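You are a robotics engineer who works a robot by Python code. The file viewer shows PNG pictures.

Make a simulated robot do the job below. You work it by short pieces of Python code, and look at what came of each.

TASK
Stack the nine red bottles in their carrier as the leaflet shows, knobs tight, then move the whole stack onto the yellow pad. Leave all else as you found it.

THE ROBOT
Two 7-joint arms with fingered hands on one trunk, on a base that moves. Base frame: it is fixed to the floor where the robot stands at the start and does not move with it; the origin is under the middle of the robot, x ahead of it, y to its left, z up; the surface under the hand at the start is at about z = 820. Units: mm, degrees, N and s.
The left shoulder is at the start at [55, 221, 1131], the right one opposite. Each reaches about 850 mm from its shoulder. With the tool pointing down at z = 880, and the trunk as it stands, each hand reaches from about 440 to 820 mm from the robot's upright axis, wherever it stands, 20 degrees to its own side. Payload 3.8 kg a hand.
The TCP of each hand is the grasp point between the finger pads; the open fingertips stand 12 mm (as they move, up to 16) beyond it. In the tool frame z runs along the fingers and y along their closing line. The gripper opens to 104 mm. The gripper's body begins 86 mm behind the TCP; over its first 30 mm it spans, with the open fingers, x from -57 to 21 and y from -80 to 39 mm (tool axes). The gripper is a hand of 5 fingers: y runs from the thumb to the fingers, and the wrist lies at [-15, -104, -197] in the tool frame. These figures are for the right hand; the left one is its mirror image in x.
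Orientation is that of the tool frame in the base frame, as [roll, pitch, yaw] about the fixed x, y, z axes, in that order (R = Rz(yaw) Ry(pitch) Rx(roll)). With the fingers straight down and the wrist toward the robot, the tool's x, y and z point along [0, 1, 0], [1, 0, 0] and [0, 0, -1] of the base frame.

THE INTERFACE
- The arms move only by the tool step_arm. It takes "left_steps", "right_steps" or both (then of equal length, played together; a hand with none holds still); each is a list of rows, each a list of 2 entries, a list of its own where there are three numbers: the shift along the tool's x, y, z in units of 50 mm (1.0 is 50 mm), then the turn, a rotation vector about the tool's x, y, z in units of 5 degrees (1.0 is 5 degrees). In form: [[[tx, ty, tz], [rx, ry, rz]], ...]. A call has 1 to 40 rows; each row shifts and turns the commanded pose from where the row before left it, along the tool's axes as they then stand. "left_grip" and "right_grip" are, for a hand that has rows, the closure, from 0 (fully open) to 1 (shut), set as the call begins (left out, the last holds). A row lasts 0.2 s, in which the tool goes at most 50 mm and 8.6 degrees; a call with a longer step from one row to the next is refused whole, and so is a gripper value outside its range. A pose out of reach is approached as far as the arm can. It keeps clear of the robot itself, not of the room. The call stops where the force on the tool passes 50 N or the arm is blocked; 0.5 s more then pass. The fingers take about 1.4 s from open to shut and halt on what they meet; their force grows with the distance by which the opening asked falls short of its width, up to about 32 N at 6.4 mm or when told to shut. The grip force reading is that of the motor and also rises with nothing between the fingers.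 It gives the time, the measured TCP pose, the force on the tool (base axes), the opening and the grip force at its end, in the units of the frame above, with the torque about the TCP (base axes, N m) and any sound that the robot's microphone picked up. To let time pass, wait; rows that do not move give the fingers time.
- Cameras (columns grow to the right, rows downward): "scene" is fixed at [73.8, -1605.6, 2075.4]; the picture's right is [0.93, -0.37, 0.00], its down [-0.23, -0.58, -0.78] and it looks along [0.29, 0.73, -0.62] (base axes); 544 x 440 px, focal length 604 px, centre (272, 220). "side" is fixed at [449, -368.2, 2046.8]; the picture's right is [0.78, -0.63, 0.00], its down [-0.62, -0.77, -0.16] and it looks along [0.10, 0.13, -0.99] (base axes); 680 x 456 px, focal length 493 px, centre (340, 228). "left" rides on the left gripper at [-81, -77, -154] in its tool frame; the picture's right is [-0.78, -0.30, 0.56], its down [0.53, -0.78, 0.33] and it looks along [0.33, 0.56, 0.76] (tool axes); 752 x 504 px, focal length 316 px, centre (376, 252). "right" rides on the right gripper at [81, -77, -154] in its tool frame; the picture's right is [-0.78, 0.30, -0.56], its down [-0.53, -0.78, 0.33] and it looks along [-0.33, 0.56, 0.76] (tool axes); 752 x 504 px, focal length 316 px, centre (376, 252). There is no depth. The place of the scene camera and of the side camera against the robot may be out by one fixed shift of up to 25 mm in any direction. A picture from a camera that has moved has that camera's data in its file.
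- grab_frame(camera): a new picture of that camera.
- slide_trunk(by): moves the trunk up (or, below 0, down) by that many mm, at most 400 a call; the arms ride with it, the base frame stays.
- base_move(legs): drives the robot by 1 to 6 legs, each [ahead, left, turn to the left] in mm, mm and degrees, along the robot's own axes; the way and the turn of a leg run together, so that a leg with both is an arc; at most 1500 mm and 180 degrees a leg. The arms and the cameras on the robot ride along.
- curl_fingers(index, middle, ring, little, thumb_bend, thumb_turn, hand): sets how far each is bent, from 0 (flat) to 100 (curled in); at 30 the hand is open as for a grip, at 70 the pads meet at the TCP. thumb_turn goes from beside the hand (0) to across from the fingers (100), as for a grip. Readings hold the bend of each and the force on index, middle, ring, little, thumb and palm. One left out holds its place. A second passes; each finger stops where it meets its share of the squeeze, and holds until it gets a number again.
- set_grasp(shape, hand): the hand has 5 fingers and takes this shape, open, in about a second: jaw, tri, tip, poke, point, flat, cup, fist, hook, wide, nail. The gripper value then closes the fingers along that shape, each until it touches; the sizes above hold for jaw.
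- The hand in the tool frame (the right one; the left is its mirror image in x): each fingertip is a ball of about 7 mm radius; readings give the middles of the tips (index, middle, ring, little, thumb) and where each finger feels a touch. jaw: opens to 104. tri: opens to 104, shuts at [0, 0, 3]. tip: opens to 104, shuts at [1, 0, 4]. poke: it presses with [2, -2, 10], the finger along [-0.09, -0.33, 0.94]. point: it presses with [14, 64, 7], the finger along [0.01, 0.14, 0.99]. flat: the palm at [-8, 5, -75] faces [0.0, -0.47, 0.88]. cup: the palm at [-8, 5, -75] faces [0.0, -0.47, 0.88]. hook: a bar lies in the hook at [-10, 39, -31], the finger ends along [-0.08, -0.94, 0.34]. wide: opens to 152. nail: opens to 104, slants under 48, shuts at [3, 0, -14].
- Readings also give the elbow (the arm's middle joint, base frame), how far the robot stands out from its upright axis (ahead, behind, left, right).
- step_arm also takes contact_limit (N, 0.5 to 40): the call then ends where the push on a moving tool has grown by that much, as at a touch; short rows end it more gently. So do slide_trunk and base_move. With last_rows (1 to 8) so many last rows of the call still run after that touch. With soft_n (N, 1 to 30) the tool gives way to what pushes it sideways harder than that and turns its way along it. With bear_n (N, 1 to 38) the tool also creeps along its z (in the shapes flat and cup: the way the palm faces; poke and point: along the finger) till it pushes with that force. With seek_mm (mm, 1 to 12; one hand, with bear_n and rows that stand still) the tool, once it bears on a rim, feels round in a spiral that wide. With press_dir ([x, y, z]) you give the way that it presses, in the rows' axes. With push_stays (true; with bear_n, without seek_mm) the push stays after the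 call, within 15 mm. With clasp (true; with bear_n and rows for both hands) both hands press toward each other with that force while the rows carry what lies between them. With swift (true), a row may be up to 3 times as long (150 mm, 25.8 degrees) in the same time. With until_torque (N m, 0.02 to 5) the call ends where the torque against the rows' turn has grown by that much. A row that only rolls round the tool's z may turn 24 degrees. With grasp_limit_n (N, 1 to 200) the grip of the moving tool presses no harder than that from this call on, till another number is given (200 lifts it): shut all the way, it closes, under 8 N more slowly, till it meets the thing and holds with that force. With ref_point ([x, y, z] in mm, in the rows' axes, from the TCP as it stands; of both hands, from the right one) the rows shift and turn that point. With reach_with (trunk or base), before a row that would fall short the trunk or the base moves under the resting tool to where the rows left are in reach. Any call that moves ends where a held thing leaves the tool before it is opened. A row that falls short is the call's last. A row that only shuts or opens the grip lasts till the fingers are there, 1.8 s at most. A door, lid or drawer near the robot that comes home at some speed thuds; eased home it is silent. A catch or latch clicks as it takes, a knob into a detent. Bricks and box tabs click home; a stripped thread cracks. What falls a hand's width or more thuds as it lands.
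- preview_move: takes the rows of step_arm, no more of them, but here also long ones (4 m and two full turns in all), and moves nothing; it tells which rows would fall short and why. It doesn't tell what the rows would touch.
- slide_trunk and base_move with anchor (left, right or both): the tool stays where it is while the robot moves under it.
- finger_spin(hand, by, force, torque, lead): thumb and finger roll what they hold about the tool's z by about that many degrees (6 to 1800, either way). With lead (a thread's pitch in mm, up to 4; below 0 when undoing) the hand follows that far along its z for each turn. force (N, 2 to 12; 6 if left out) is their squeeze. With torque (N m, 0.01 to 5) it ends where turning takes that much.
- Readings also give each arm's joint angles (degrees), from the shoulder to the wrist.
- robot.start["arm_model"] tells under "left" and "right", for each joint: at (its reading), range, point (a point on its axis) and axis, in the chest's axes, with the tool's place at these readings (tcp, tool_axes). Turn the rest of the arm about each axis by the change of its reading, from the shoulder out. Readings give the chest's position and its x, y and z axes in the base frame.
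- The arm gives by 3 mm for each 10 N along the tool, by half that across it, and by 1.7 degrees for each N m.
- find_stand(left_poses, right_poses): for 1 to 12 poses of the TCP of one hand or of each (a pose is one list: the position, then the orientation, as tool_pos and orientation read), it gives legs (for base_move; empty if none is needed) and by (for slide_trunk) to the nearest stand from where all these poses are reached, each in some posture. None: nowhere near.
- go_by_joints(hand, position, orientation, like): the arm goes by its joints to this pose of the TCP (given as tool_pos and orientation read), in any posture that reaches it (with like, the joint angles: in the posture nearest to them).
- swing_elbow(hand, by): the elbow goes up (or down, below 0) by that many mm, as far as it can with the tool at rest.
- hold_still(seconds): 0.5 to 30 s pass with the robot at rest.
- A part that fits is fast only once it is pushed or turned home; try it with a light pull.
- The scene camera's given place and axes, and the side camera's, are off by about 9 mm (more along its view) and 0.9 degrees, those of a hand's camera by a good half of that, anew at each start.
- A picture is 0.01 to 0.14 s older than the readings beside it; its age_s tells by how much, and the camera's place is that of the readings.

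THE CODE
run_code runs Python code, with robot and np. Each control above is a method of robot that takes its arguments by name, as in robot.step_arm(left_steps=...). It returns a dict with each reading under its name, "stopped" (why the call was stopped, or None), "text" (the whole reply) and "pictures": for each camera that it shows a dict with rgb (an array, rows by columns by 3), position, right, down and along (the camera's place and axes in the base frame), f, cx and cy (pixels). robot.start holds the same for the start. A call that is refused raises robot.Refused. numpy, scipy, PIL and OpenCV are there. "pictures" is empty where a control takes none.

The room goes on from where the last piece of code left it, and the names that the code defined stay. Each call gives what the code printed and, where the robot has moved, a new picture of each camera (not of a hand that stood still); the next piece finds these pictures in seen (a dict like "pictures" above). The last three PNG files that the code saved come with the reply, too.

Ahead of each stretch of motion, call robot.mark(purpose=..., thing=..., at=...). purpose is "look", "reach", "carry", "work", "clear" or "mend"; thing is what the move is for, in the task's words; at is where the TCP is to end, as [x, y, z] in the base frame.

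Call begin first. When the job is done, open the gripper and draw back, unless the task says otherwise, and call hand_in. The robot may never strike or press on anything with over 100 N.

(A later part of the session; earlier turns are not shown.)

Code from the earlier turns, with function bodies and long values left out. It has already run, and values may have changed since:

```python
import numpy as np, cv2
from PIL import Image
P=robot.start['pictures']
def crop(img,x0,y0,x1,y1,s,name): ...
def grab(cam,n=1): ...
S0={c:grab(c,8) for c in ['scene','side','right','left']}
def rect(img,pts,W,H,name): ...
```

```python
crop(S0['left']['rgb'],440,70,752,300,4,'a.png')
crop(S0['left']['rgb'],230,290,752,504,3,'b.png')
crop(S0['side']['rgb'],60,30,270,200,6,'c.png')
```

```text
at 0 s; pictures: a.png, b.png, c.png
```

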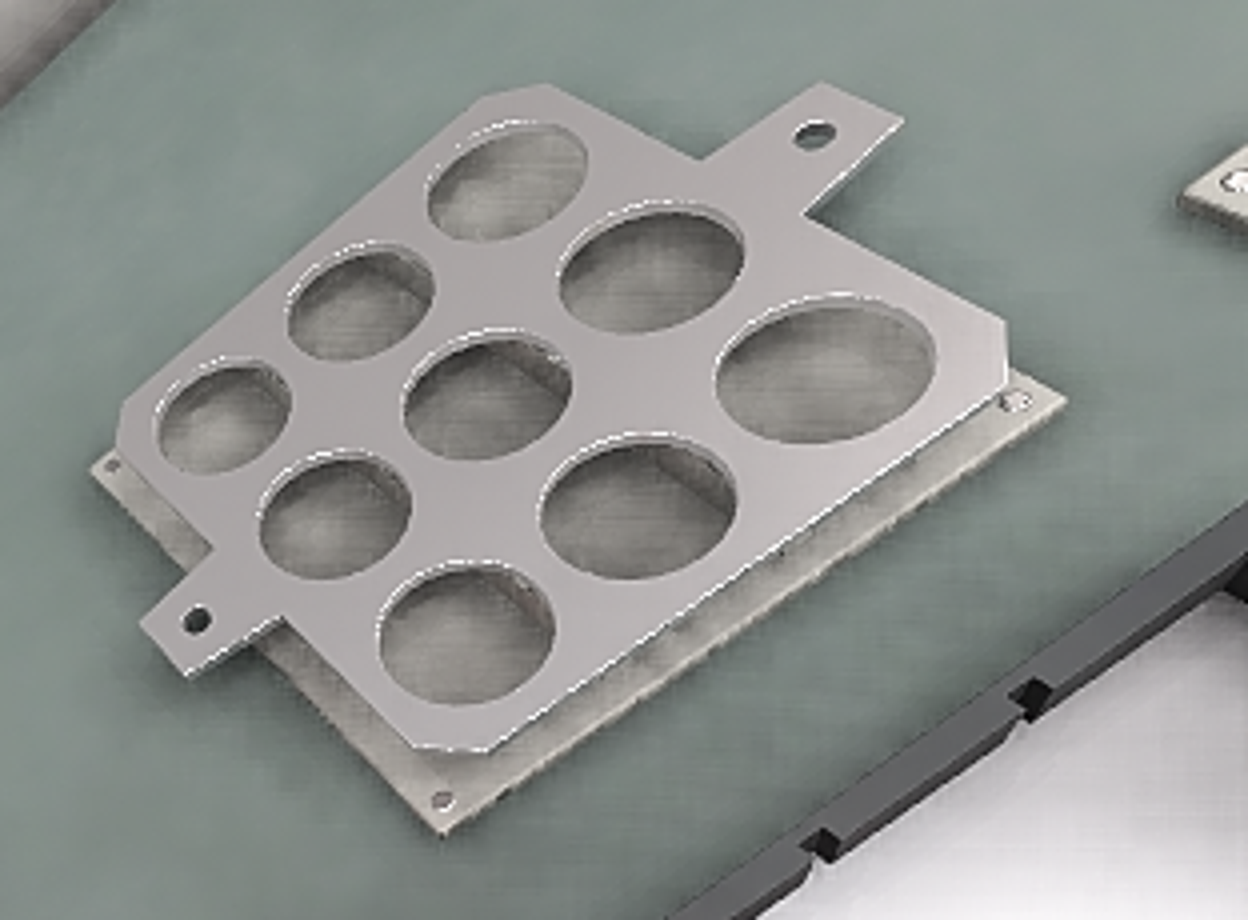

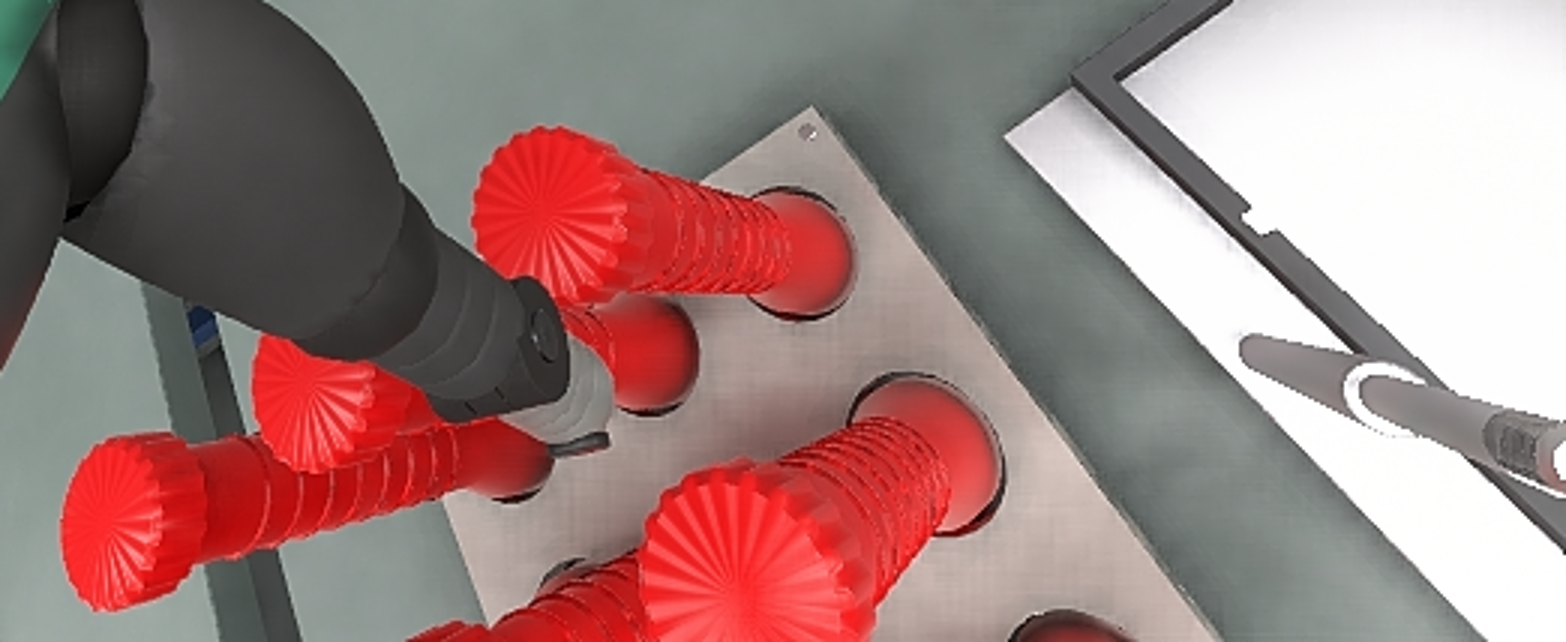

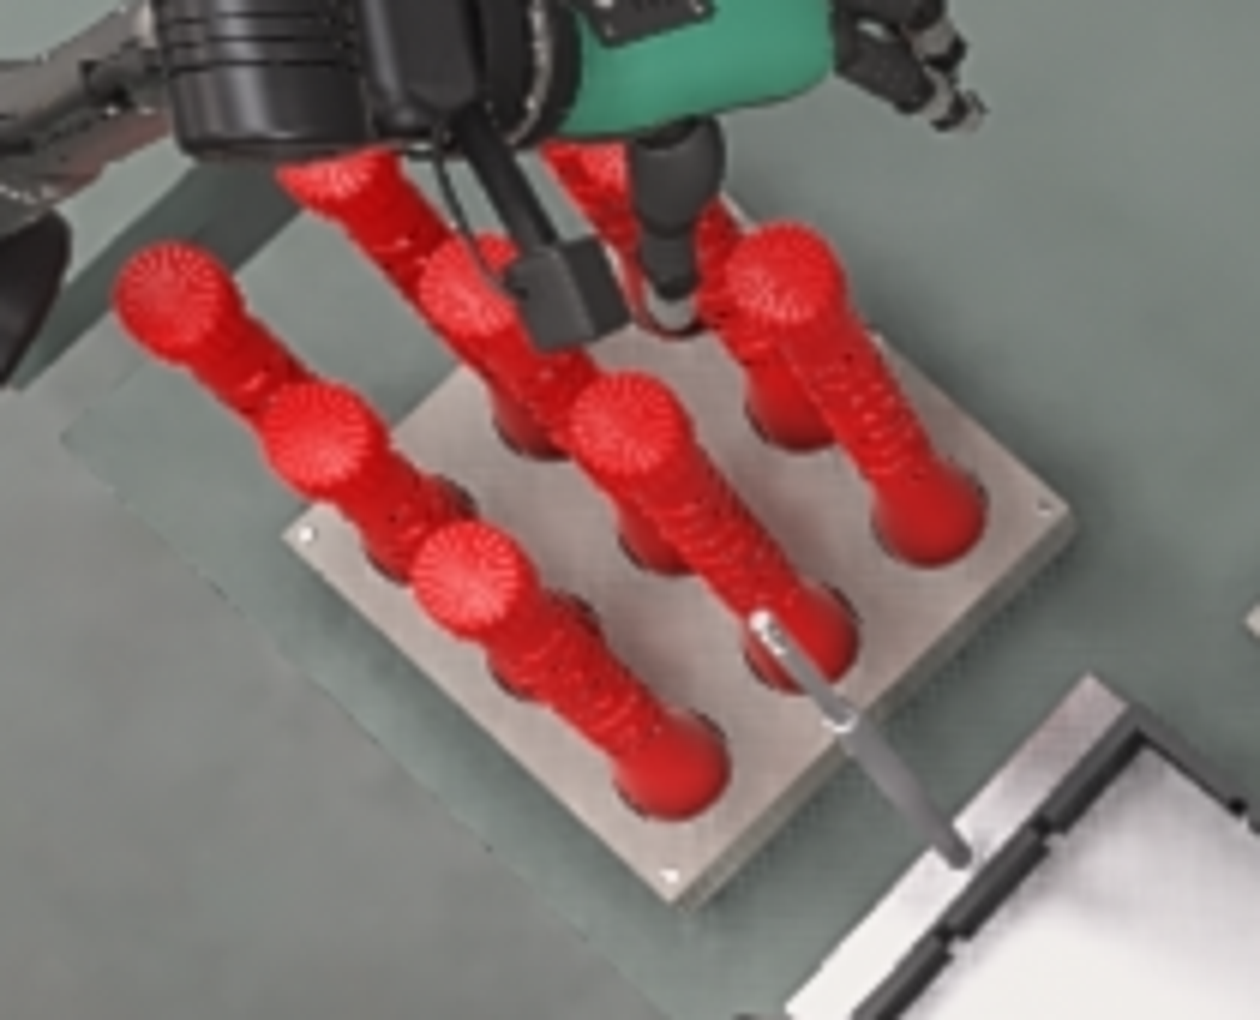

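```python
crop(S0['right']['rgb'],90,40,330,240,6,'a.png')
crop(S0['scene']['rgb'],0,0,220,140,6,'b.png')
crop(S0['side']['rgb'],340,260,600,456,5,'c.png')
```

```text
at 0 s; pictures: a.png, b.png, c.png
```

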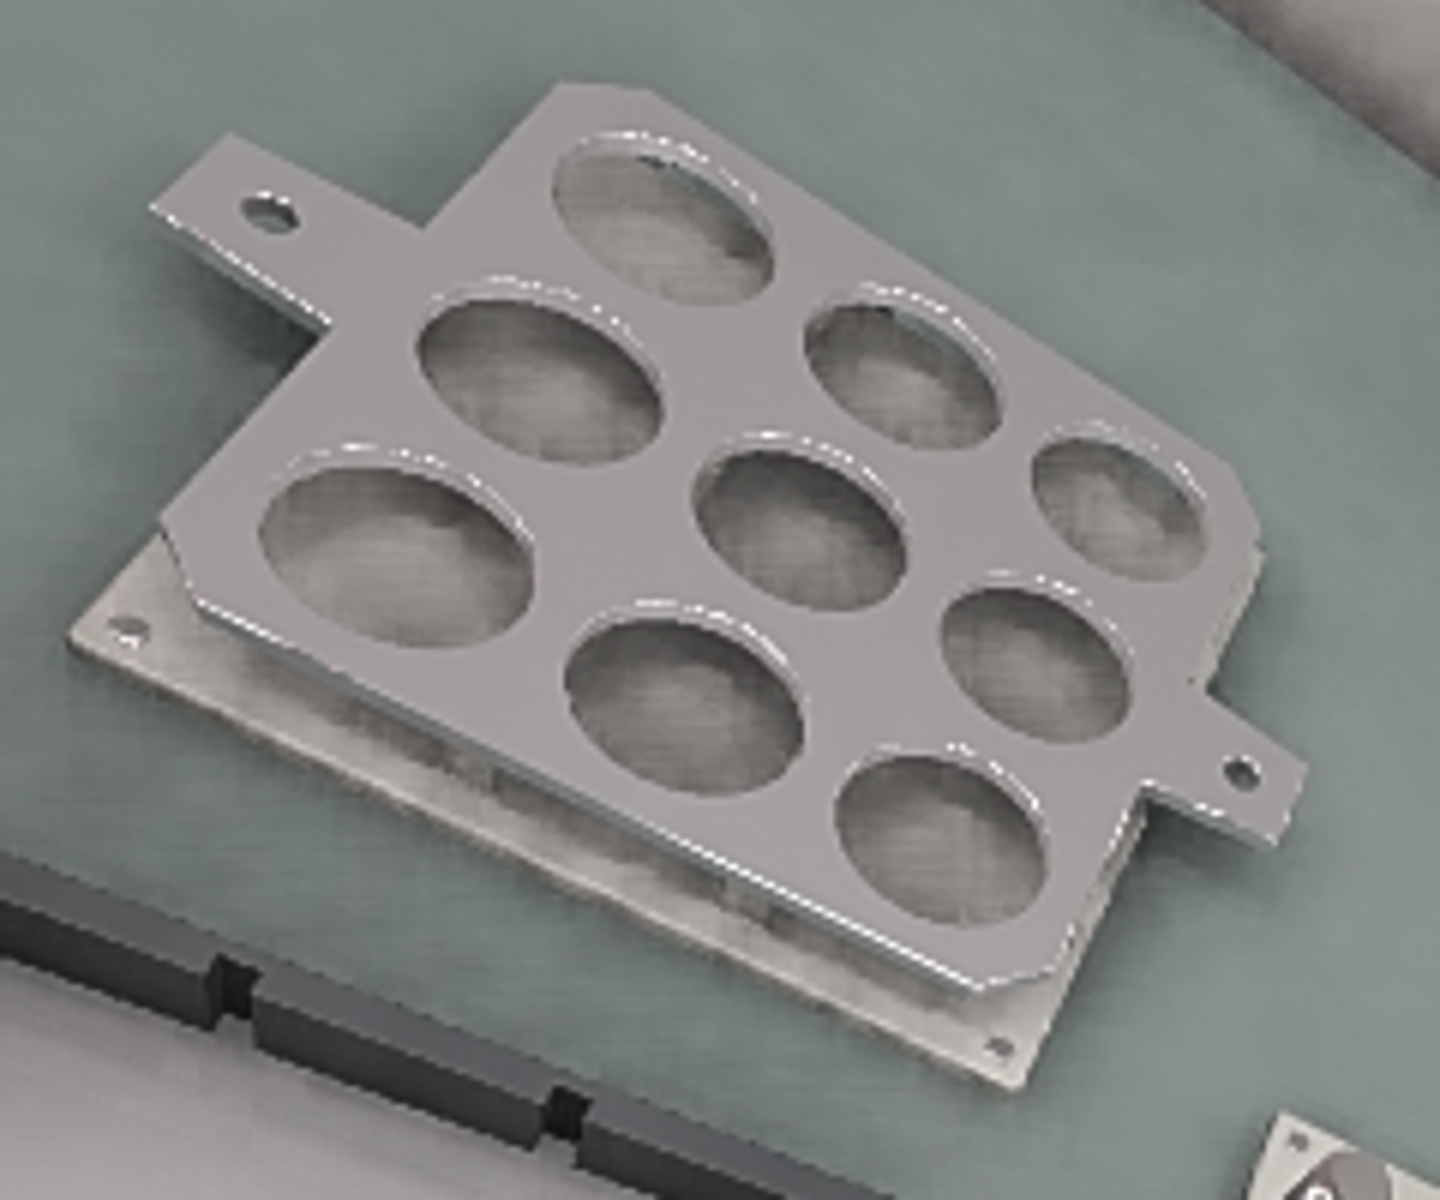

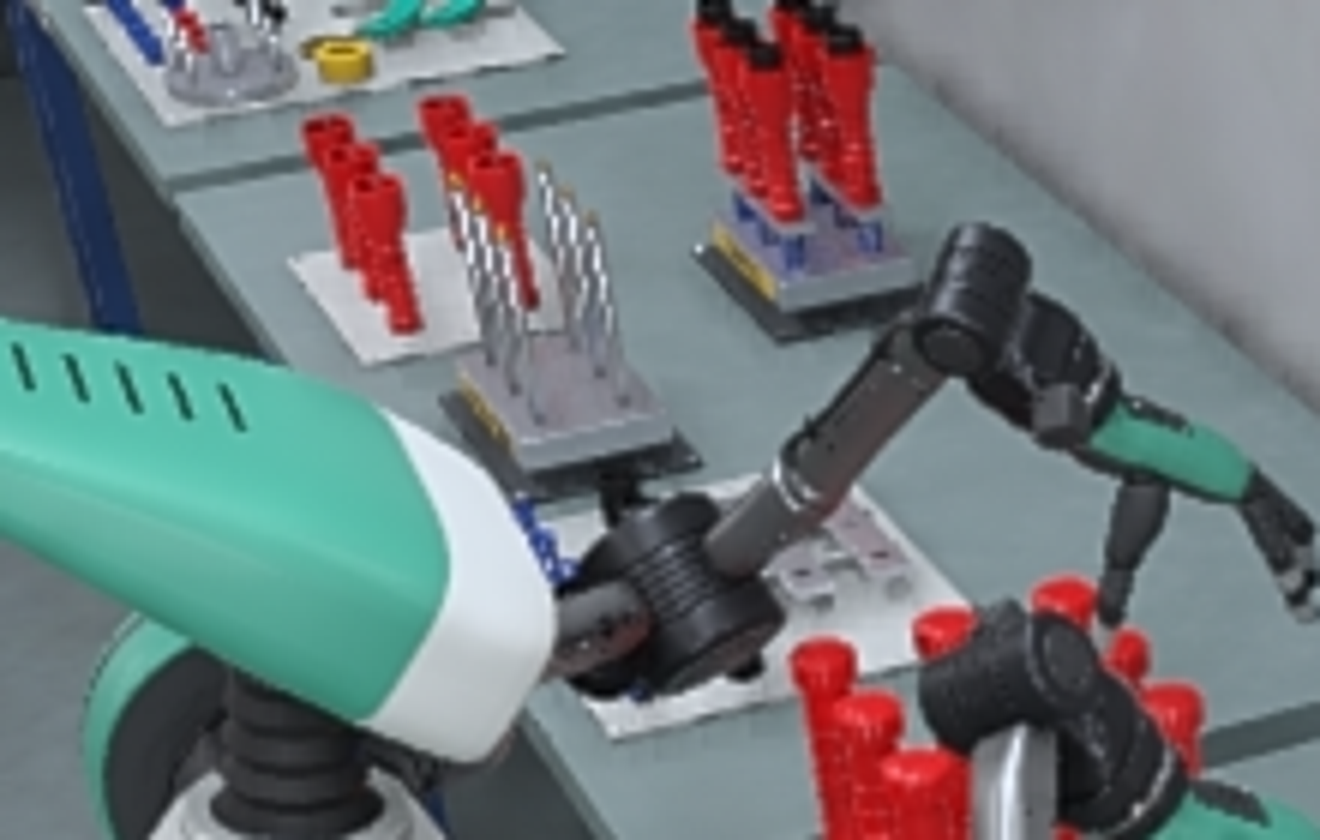

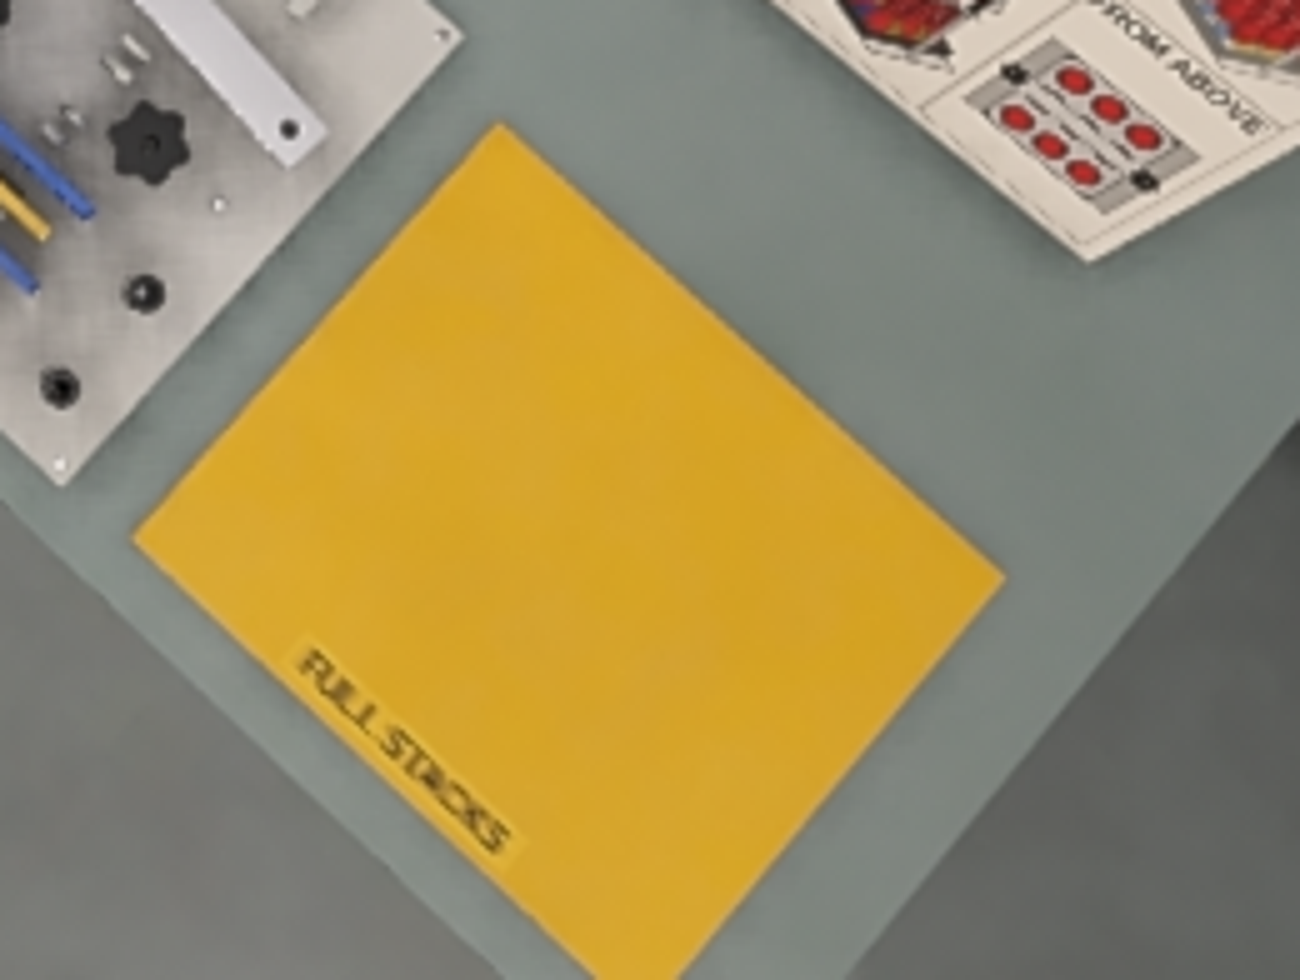

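```python
from scipy.optimize import least_squares
from scipy.spatial.transform import Rotation as Rot
VIEWS={}; OBS=[]
def addview(name,cam,p):
    VIEWS[name]=dict(cam=cam,pos=np.array(p['position'],float),R=np.array([p['right'],p['down'],p['along']],float).T,f=p['f'],cx=p['cx'],cy=p['cy'],rgb=p['rgb'])
    u,s,vt=np.linalg.svd(VIEWS[name]['R']); VIEWS[name]['R']=u@vt
def addobs(view,x0,y0,s,d,sig=0.5):
    for k,(X,Y) in d.items(): OBS.append((view,k,x0+X/s,y0+Y/s,sig))
for c in S0: addview(c+'0',c,S0[c])
addobs('right0',90,40,6,dict(hpL=(270,213),hpR=(1242,773),eLfo=(231,132),eLno=(150,207),eLfi=(424,229),eLni=(333,322),eRfi=(1206,690),eRfo=(1308,765),eRno=(1276,838),eRni=(1145,783),stNL=(128,631),stNR=(1000,1046)))
addobs('left0',440,70,4,dict(hpL=(196,620),hpR=(815,134),eLfo=(140,623),eLno=(187,674),eLfi=(214,547),eLni=(281,616),eRfi=(702,161),eRfo=(823,82),eRno=(905,121),eRni=(805,213),stFL=(112,466),stNL=(442,799),stNR=(1015,401),ptFL=(1238,181)))
addobs('side0',170,60,4,dict(hpL=(476,158),hpR=(738,390),eLfo=(474,129),eLno=(446,158),eLfi=(521,160),eLni=(479,199),eRfi=(737,349),eRfo=(771,391),eRno=(744,421),eRni=(699,389),stNL=(406,290),stNR=(616,480),stFR=(809,280),ptFL=(718,542),ptFR=(1034,827),ptNR=(728,1171),ptNL=(410,871),barL=(664,628),barR=(911,903),k1=(661,794),k2=(800,914),sl2=(795,1034),sl1=(728,1110),cFL=(287,330),cNL=(84,551),cFR=(581,573),rFL=(316,351),rFR=(541,536),rodL=(69,296),rodR=(413,580)))
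addobs('side0',60,30,6,dict(rkFR=(1045,505),rkNR=(670,876),rkNL=(306,534),shL=(842,714)))
addobs('scene0',110,80,6,dict(hpL=(851,539),hpR=(1046,732),stNR=(886,800),stFR=(1165,706),ptFL=(970,866),ptFR=(1241,1156),ptNR=(736,1358),ptNL=(504,1035),barL=(879,902),barR=(1059,1153),k1=(812,1003),k2=(923,1126),sl2=(866,1155),sl1=(757,1201),rodR=(618,468),shR=(631,632),shL=(436,432),cNR=(508,982),cFR=(808,860),rFR=(785,795),rkNL=(138,478),rkNR=(266,655),rkFR=(609,547)))
addobs('right0',210,210,5,dict(ptFL=(481,101),ptFR=(1103,409),ptNR=(1010,1268),ptNL=(120,1098),barL=(472,286),k1=(632,611),sl1=(1097,1178),rodR=(531,138),shR=(288,357)))
addobs('right0',0,150,5,dict(cFL=(148,96),cFR=(1293,532),cNR=(1019,1274),rFL=(309,103),rFR=(1198,452),iFL=(335,156)))
addobs('left0',230,290,3,dict(cFL=(1004,136),rFL=(1071,74),iFL=(1114,79),rkFR=(807,132),shL=(1385,398)))
CAMS=['scene','side','left','right']
CAL={c:np.zeros(6) for c in CAMS}
def campose(v,cal=None):
    V=VIEWS[v] if isinstance(v,str) else v
    d=(cal or CAL)[V['cam']]
    pos=V['pos']+V['R']@d[:3]; R=V['R']@Rot.from_rotvec(np.radians(d[3:])).as_matrix()
    if 'corr' in V:
        pos=pos+V['corr'][:3]; R=Rot.from_rotvec(np.radians(V['corr'][3:])).as_matrix()@R
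    return pos,R,V
def proj(v,X,cal=None):
    pos,R,V=campose(v,cal); q=(np.asarray(X,float)-pos)@R
    return np.stack([V['cx']+V['f']*q[...,0]/q[...,2],V['cy']+V['f']*q[...,1]/q[...,2]],-1)
def ray(v,u,w):
    pos,R,V=campose(v); d=R@np.array([(u-V['cx'])/V['f'],(w-V['cy'])/V['f'],1]); return pos,d/np.linalg.norm(d)
def onz(v,u,w,z):
    p,d=ray(v,u,w); return p+d*(z-p[2])/d[2]
def tri(obs):
    A=np.zeros((3,3));b=np.zeros(3)
    for v,u,w in obs:
        p,d=ray(v,u,w); M=np.eye(3)-np.outer(d,d); A+=M;b+=M@p
    return np.linalg.solve(A,b)
PLANES=[['hpL','hpR','eLfo','eLno','eLfi','eLni','eRfi','eRfo','eRno','eRni'],['stNL','stNR','stFL','stFR'],['ptFL','ptFR','ptNR','ptNL'],['cFL','cFR','cNL','cNR'],['rFL','rFR','iFL'],['rkFR','rkNR','rkNL'],['rodL','rodR'],['shL','shR'],['k1','k2'],['sl1','sl2'],['barL','barR']]
PTS={}
EXTRA=[]
def ba(verbose=True):
    names=sorted({o[1] for o in OBS})
    X0=[]
    for n in names:
        ob=[(o[0],o[2],o[3]) for o in OBS if o[1]==n]
        X0.append(PTS[n] if n in PTS else tri(ob) if len(ob)>1 else onz(*ob[0],830))
    ix={n:i for i,n in enumerate(names)}
    byv={}
    for o in OBS: byv.setdefault(o[0],[]).append(o)
    byv={v:(np.array([ix[o[1]] for o in l]),np.array([[o[2],o[3]] for o in l]),np.array([o[4] for o in l]),l) for v,l in byv.items()}
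    def res(x):
        cal={c:x[6*i:6*i+6] for i,c in enumerate(CAMS)}; X=x[24:].reshape(-1,3); r=[]
        for v,(i,uv,sg,l) in byv.items(): r.append(((proj(v,X[i],cal)-uv)/sg[:,None]).ravel())
        for c in CAMS:
            sp,sr=(15,0.6) if c in('scene','side') else (3,0.35)
            r+= [cal[c][:3]/sp,cal[c][3:]/sr]
        for pl in PLANES:
            z=np.array([X[ix[n],2] for n in pl if n in ix]); r.append((z-z.mean())/0.2)
        for e in EXTRA: r.append(np.atleast_1d(e(lambda n:X[ix[n]],cal)))
        return np.concatenate(r)
    x0=np.concatenate([CAL[c] for c in CAMS]+[np.array(X0).ravel()])
    s=least_squares(res,x0,loss='soft_l1',f_scale=1.5)
    for i,c in enumerate(CAMS): CAL[c]=s.x[6*i:6*i+6]
    X=s.x[24:].reshape(-1,3)
    for n in names: PTS[n]=X[ix[n]]
    if verbose:
        for c in CAMS: print(c,CAL[c].round(2))
        for v,(i,uv,sg,l) in byv.items():
            e=np.linalg.norm(proj(v,X[i])-uv,axis=1); print(v,'rms',np.sqrt((e**2).mean()).round(2),[(l[j][1],e[j].round(1)) for j in range(len(l)) if e[j]>1])
np.set_printoptions(suppress=True,precision=2,linewidth=160)
ba()
for n in PTS: print(n,PTS[n].round(1))
```

```text
scene [1.24 3.91 6.29 0.41 0.41 0.33]
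side [-3.19  3.    3.92  0.37  0.69  0.31]
left [-2.6   1.97 -0.49 -0.14  0.26 -0.75]
right [ 2.29  0.77  2.12 -0.06 -0.04  0.17]
right0 rms 0.47 [('eRfi', np.float64(1.9))]
left0 rms 0.35 [('eRfi', np.float64(1.0))]
side0 rms 0.4 [('rFL', np.float64(1.1)), ('rFR', np.float64(1.0))]
scene0 rms 0.5 [('barR', np.float64(1.4))]
barL [ 594.7 -189.8  844.3]
barR [ 603.9 -414.6  844.4]
cFL [533.3 116.6 829.4]
cFR [ 579.1 -128.   829.4]
cNL [346.4  81.1 829.4]
cNR [ 393.  -164.1  829.4]
eLfi [716.  100.7 858.5]
eLfo [706.2 135.4 858.5]
eLni [679.9  96.1 858.5]
eLno [678.8 131.6 858.5]
eRfi [741.7 -83.  858.5]
eRfo [ 741.3 -117.6  858.5]
eRni [705.5 -87.3 858.5]
eRno [ 714.5 -121.   858.5]
hpL [694.9 119.2 858.5]
hpR [ 726.5 -104.9  858.5]
iFL [532.1  75.4 854.7]
k1 [ 528.1 -269.5  856.1]
k2 [ 546.5 -377.8  856.1]
ptFL [ 658.  -167.3  831.3]
ptFR [ 694.7 -429.8  831.2]
ptNL [ 381.1 -206.8  831.3]
ptNR [ 417.7 -468.1  831.3]
rFL [539.4  85.8 854.7]
rFR [573.8 -96.7 854.7]
rkFR [562.2 180.3 848.4]
rkNL [313.1 367.2 848.4]
rkNR [343.3 149.2 848.4]
rodL [ 440.4   86.8 1108.3]
rodR [ 483.  -134.1 1108.3]
shL [ 441.5   87.6 1012. ]
shR [ 483.5 -134.5 1011.9]
sl1 [ 440.2 -436.4  896.4]
sl2 [ 497.6 -427.9  896.4]
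stFL [791.2 113.5 830.7]
stFR [815.5 -70.5 830.6]
stNL [608.4  87.6 830.6]
stNR [634.1 -94.6 830.7]
at 0 s; pictures: none, as the robot has not moved
```

```python
from PIL import ImageDraw
def ortho(v,c,yaw,z,hx,hy,s,name=None,grid=10,ax=None):
    # picture up = local +x, picture left = local +y
    a=np.radians(yaw); ex=np.array([np.cos(a),np.sin(a),0]); ey=np.array([-np.sin(a),np.cos(a),0])
    if ax is not None: ex,ey=map(np.array,ax)
    H,W=int(2*hx*s),int(2*hy*s)
    xs=hx-(np.arange(H)+.5)/s; ys=hy-(np.arange(W)+.5)/s
    X=np.array([c[0],c[1],z])+xs[:,None,None]*ex+ys[None,:,None]*ey
    uv=proj(v,X).astype(np.float32)-0.5
    o=cv2.remap(VIEWS[v]['rgb'],uv[...,0],uv[...,1],cv2.INTER_CUBIC)
    im=Image.fromarray(o); d=ImageDraw.Draw(im,'RGBA')
    if grid:
        for g in np.arange(-int(hx/grid)*grid,hx+.01,grid):
            y=(hx-g)*s; d.line([(0,y),(W,y)],fill=(0,255,255,130 if g%(5*grid)==0 else 45)); d.text((2,y),f'{g:.0f}',fill=(255,255,0,255))
        for g in np.arange(-int(hy/grid)*grid,hy+.01,grid):
            x=(hy-g)*s; d.line([(x,0),(x,H)],fill=(0,255,255,130 if g%(5*grid)==0 else 45)); d.text((x+1,2),f'{g:.0f}',fill=(255,255,0,255))
    if name: im.save(name)
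    return im
CC=np.mean([PTS[k] for k in('cFL','cFR','cNL','cNR')],0)
d=(PTS['cFL']+PTS['cNL']-PTS['cFR']-PTS['cNR']); CY=np.degrees(np.arctan2(-d[0],d[1])); print(CC,CY)
ortho('right0',CC,CY,854.7,105,130,6,'a.png')
ortho('right0',(470,-310),8,880,70,120,6,'b.png')
ortho('side0',(470,-310),8,880,70,120,6,'c.png')
```

```text
[462.97 -23.57 829.4 ] 10.679064750174344
at 0 s; pictures: a.png, b.png, c.png
```

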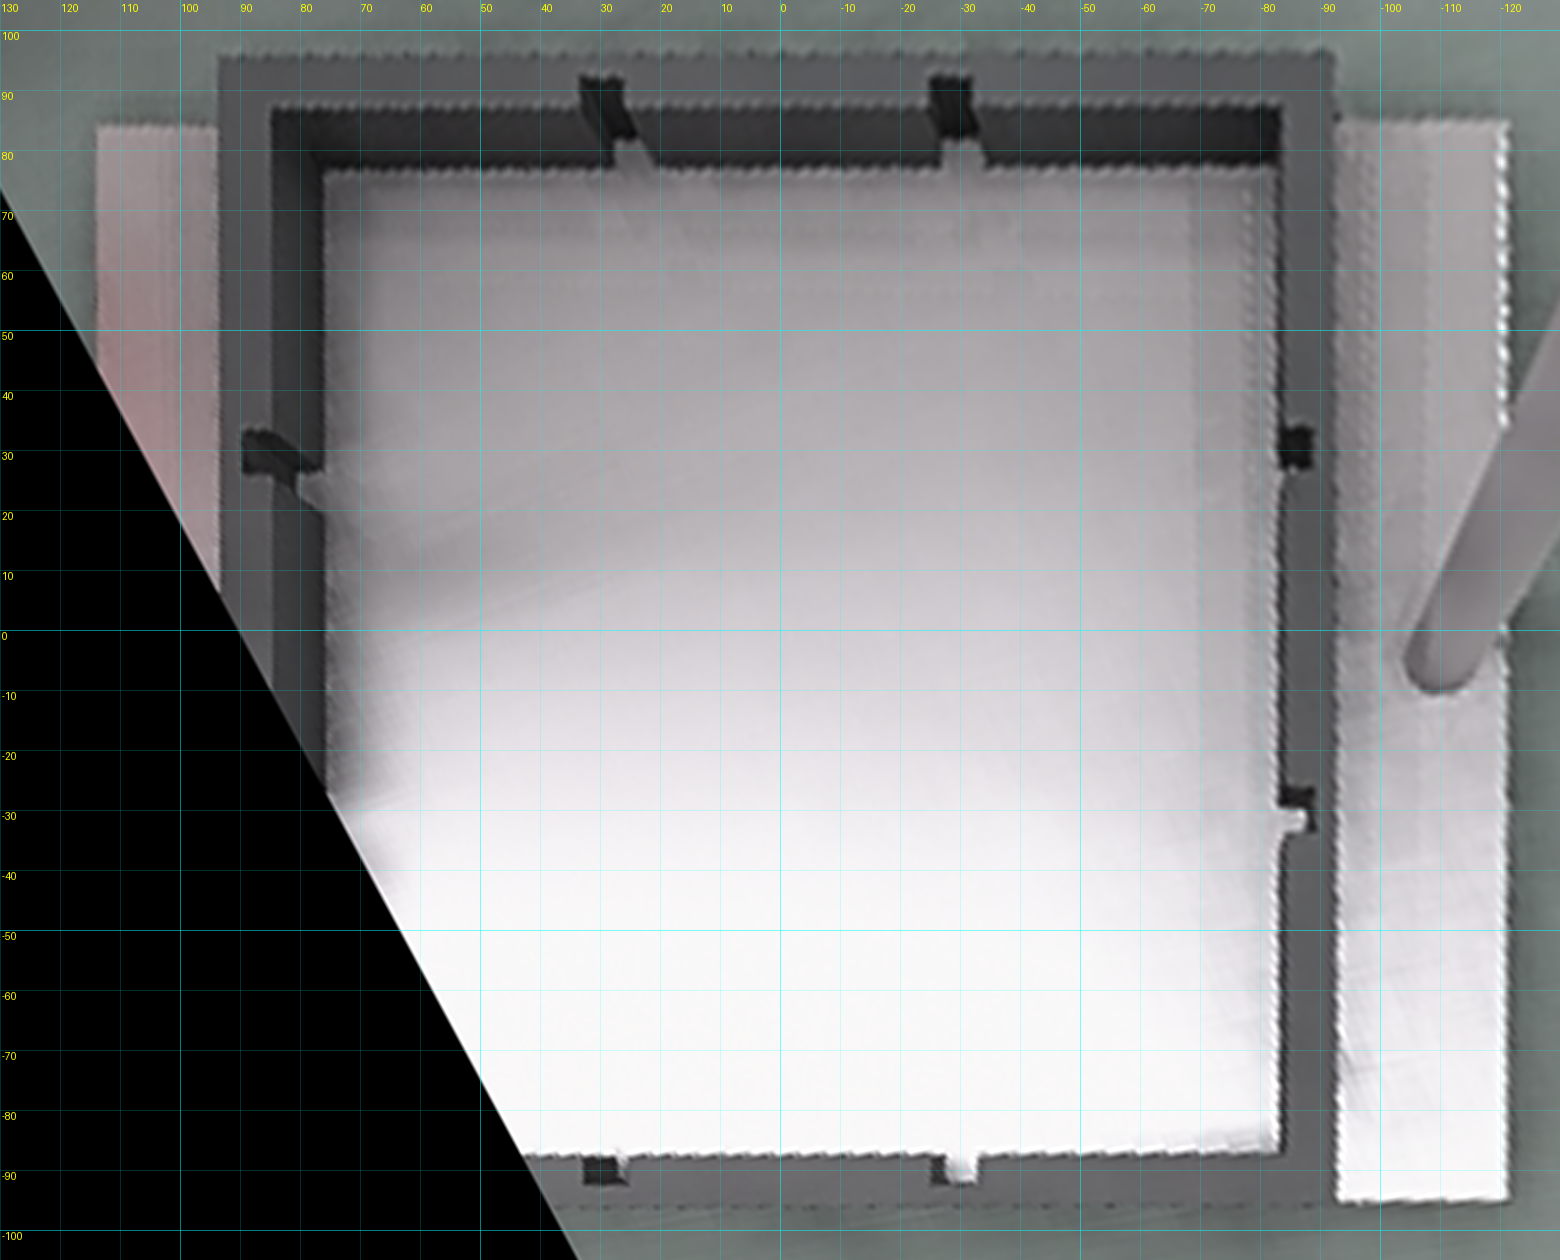

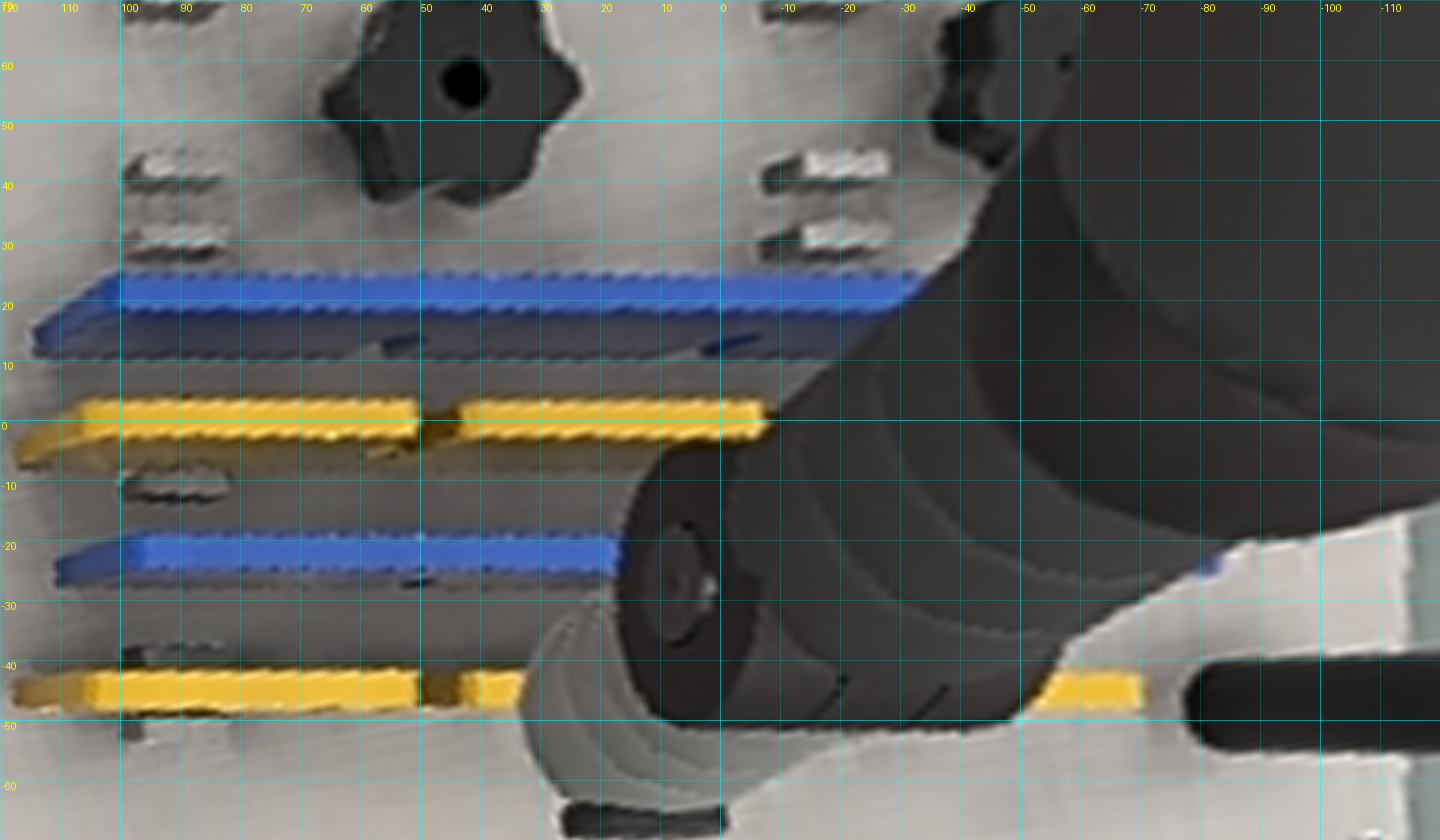

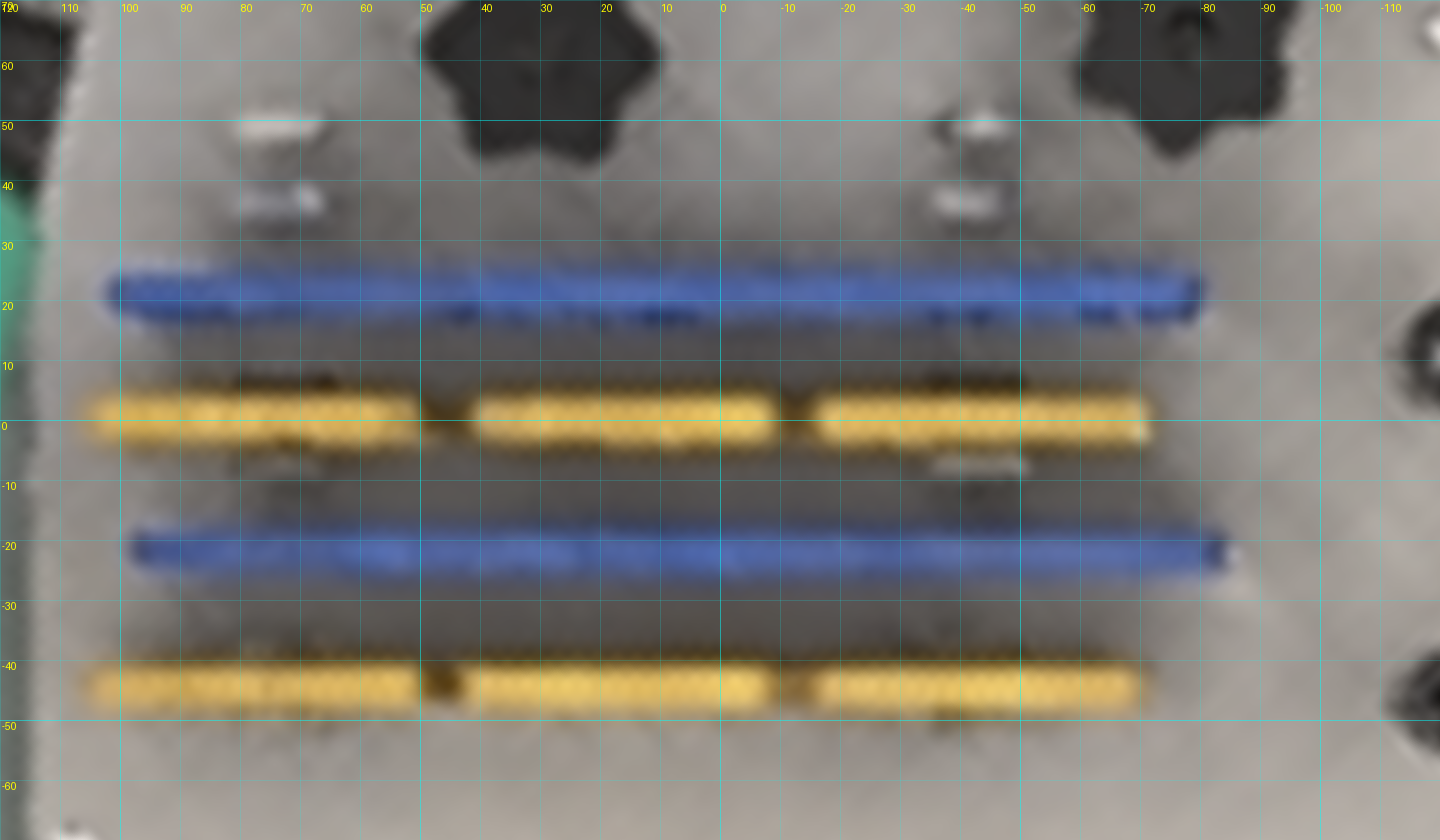

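```python
a=np.radians(8); ex=np.array([np.cos(a),np.sin(a),0]); ey=np.array([-np.sin(a),np.cos(a),0])
c=np.array([470,-310,0])+ex*(-48)
ortho('scene0',c,0,860,45,120,6,'a.png',ax=([0,0,1],ey))
ortho('side0',(440,260),8,1070,130,130,5,'b.png')
ortho('left0',(440,260),8,1070,130,130,5,'c.png')
```

```text
at 0 s; pictures: a.png, b.png, c.png
```

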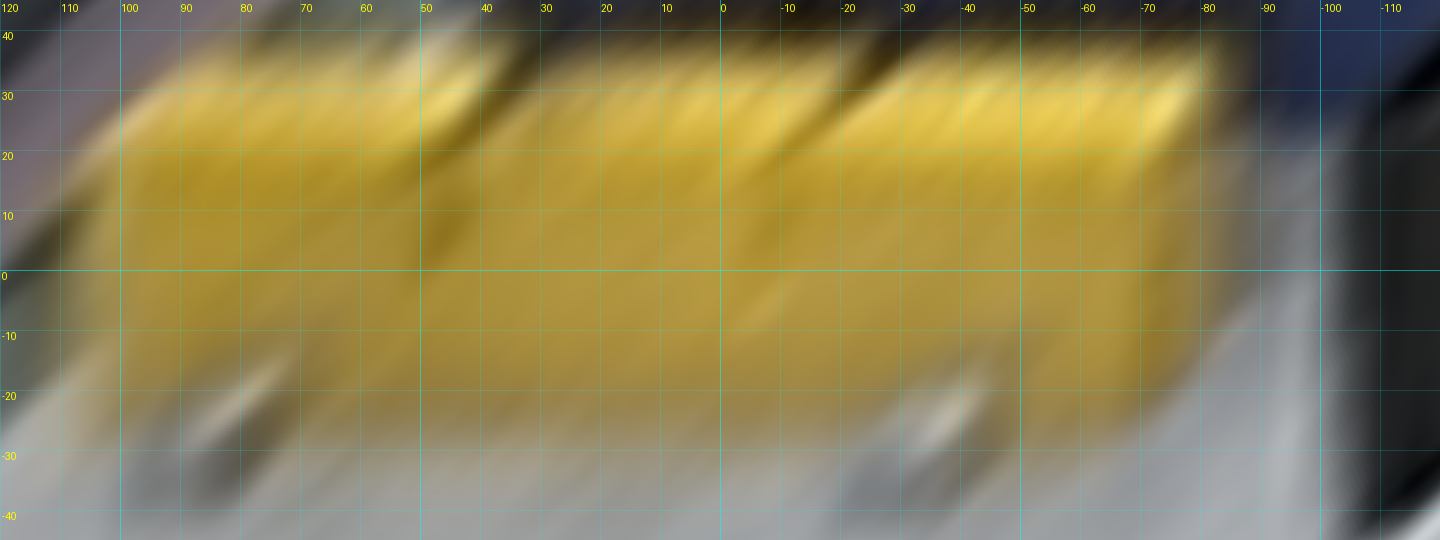

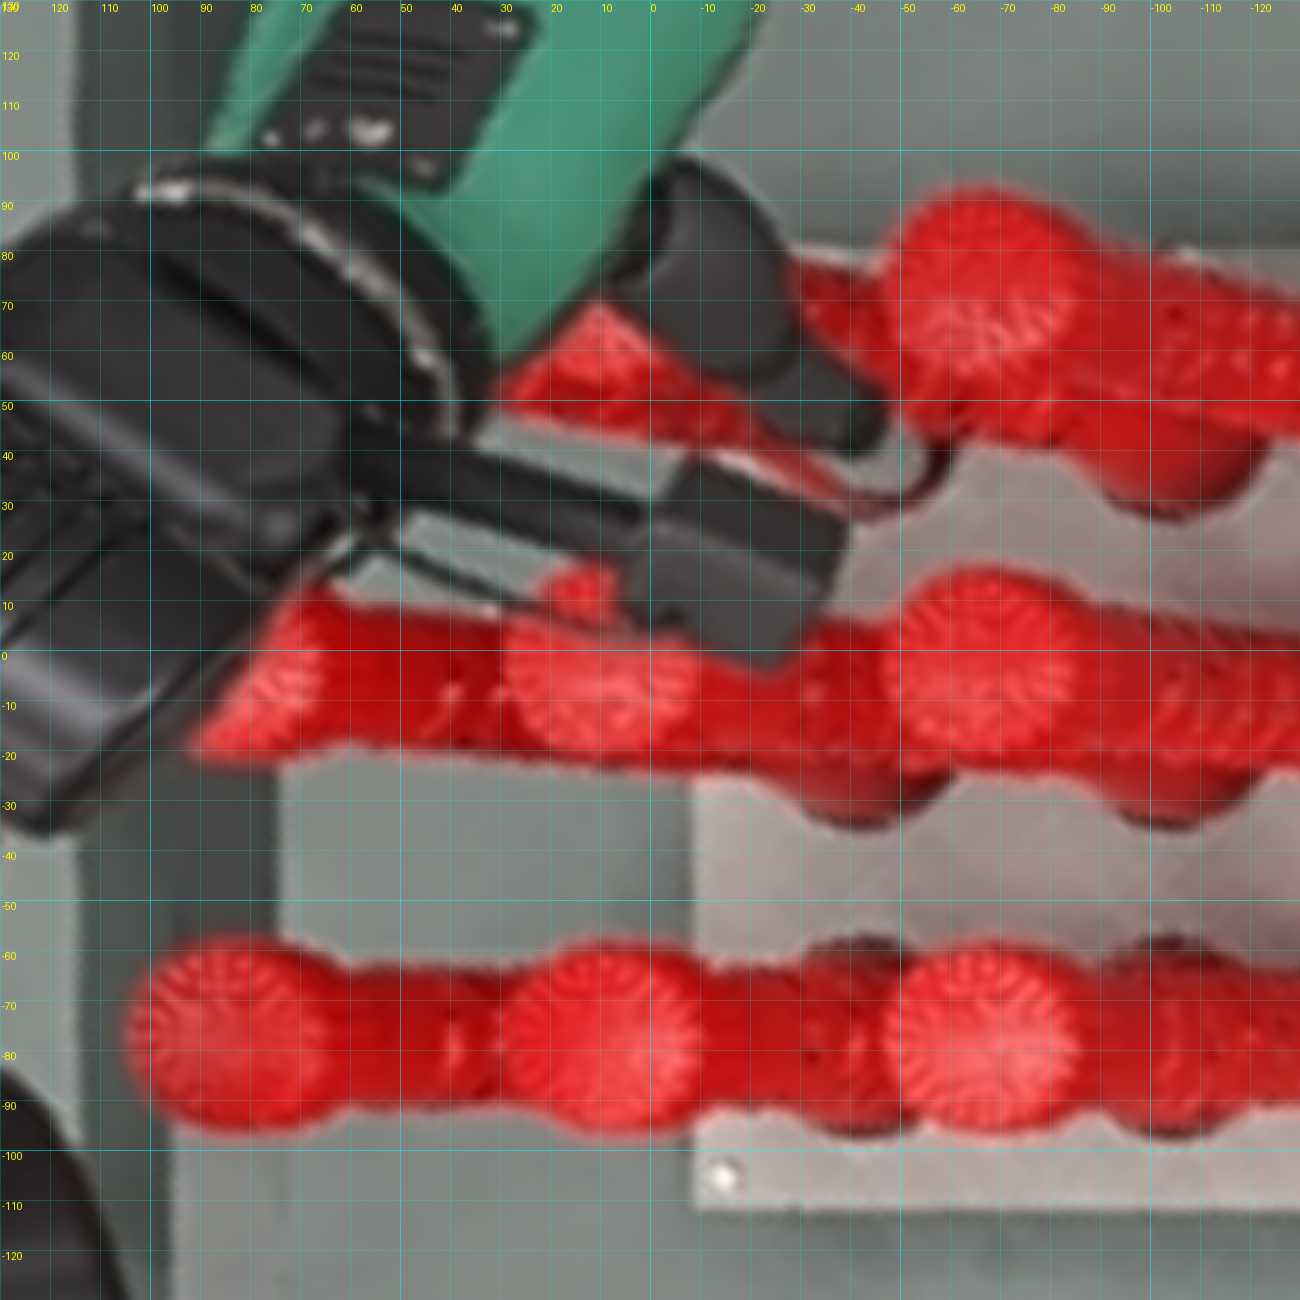

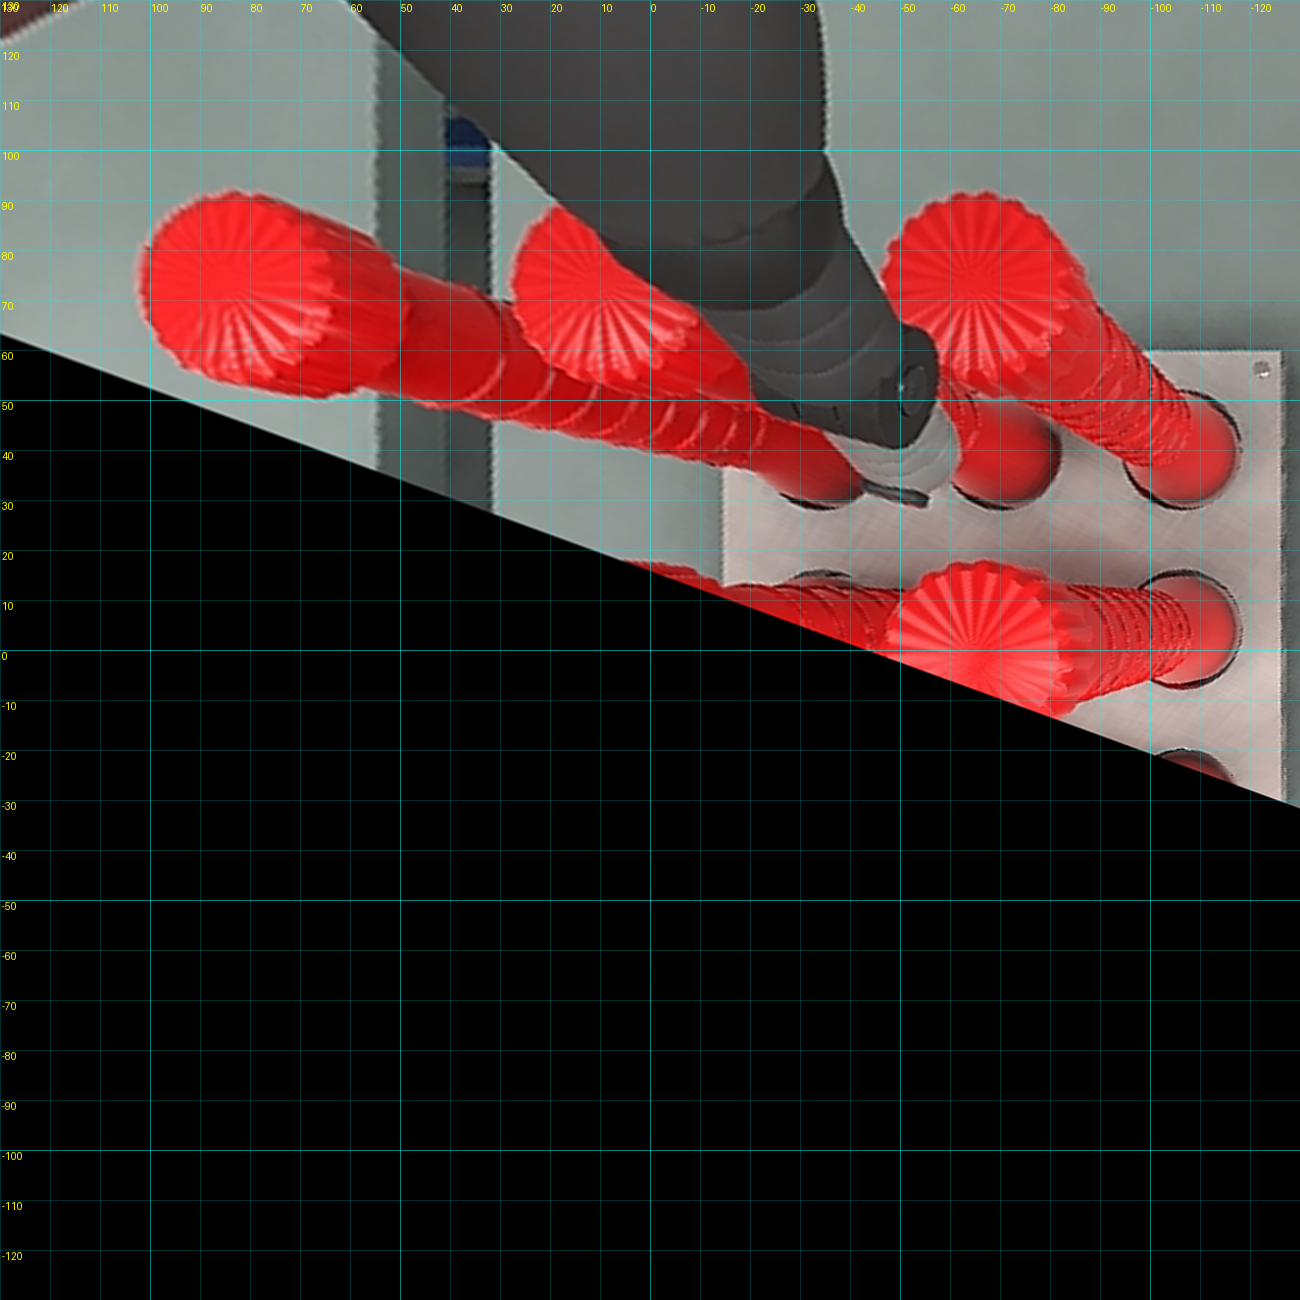

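```python
from scipy.spatial.transform import Slerp
LAST=dict(robot.start)
def upd(r):
    for k,v in r.items():
        if k not in('pictures',): LAST[k]=v
    return r
def Rm(o): return Rot.from_euler('xyz',o,degrees=True).as_matrix()
def eul(R): return Rot.from_matrix(R).as_euler('xyz',degrees=True)
def pose(h): return np.array(LAST[h+'_tool_pos'],float),Rm(LAST[h+'_orientation'])
def Rz(a): return Rot.from_euler('z',a,degrees=True).as_matrix()
def Rx(a): return Rot.from_euler('x',a,degrees=True).as_matrix()
def Ry(a): return Rot.from_euler('y',a,degrees=True).as_matrix()
RD=np.array([[0,1,0],[1,0,0],[0,0,-1.]])
def down(yaw,tx=0,ty=0): return Rz(yaw)@RD@Ry(ty)@Rx(tx)
def tips(h):
    p,R=pose(h); return p+np.array(LAST[h+'_fingertips'])@R.T
def overlay(v,box,s,name=None,circles=(),lines=(),pts=()):
    x0,y0,x1,y1=box
    im=Image.fromarray(VIEWS[v]['rgb'][y0:y1,x0:x1]).resize(((x1-x0)*s,(y1-y0)*s),Image.BICUBIC); d=ImageDraw.Draw(im)
    T=lambda uv:[( (a-x0)*s,(b-y0)*s) for a,b in np.atleast_2d(uv)]
    pos=campose(v)[0]
    for c,r in circles:
        n=c-pos; n/=np.linalg.norm(n); a=np.cross(n,[0.1,0.2,1]); a/=np.linalg.norm(a); b=np.cross(n,a); t=np.linspace(0,2*np.pi,40)[:,None]
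        d.line(T(proj(v,c+r*(a*np.cos(t)+b*np.sin(t)))),fill=(0,255,0))
    for l in lines: d.line(T(proj(v,np.array(l))),fill=(0,255,255))
    for q in pts:
        (x,y),=T(proj(v,np.array(q))); d.line([(x-5,y),(x+5,y)],fill=(255,0,255)); d.line([(x,y-5),(x,y+5)],fill=(255,0,255))
    if name: im.save(name)
    return im
overlay('right0',(300,180,520,470),4,'a.png',circles=[(t,7) for t in tips('right')])
overlay('left0',(260,170,460,460),4,'b.png',circles=[(t,7) for t in tips('left')])
overlay('scene0',(130,50,260,190),8,'c.png',circles=[(t,7) for t in list(tips('left'))+list(tips('right'))])
```

```text
at 0 s; pictures: a.png, b.png, c.png
```

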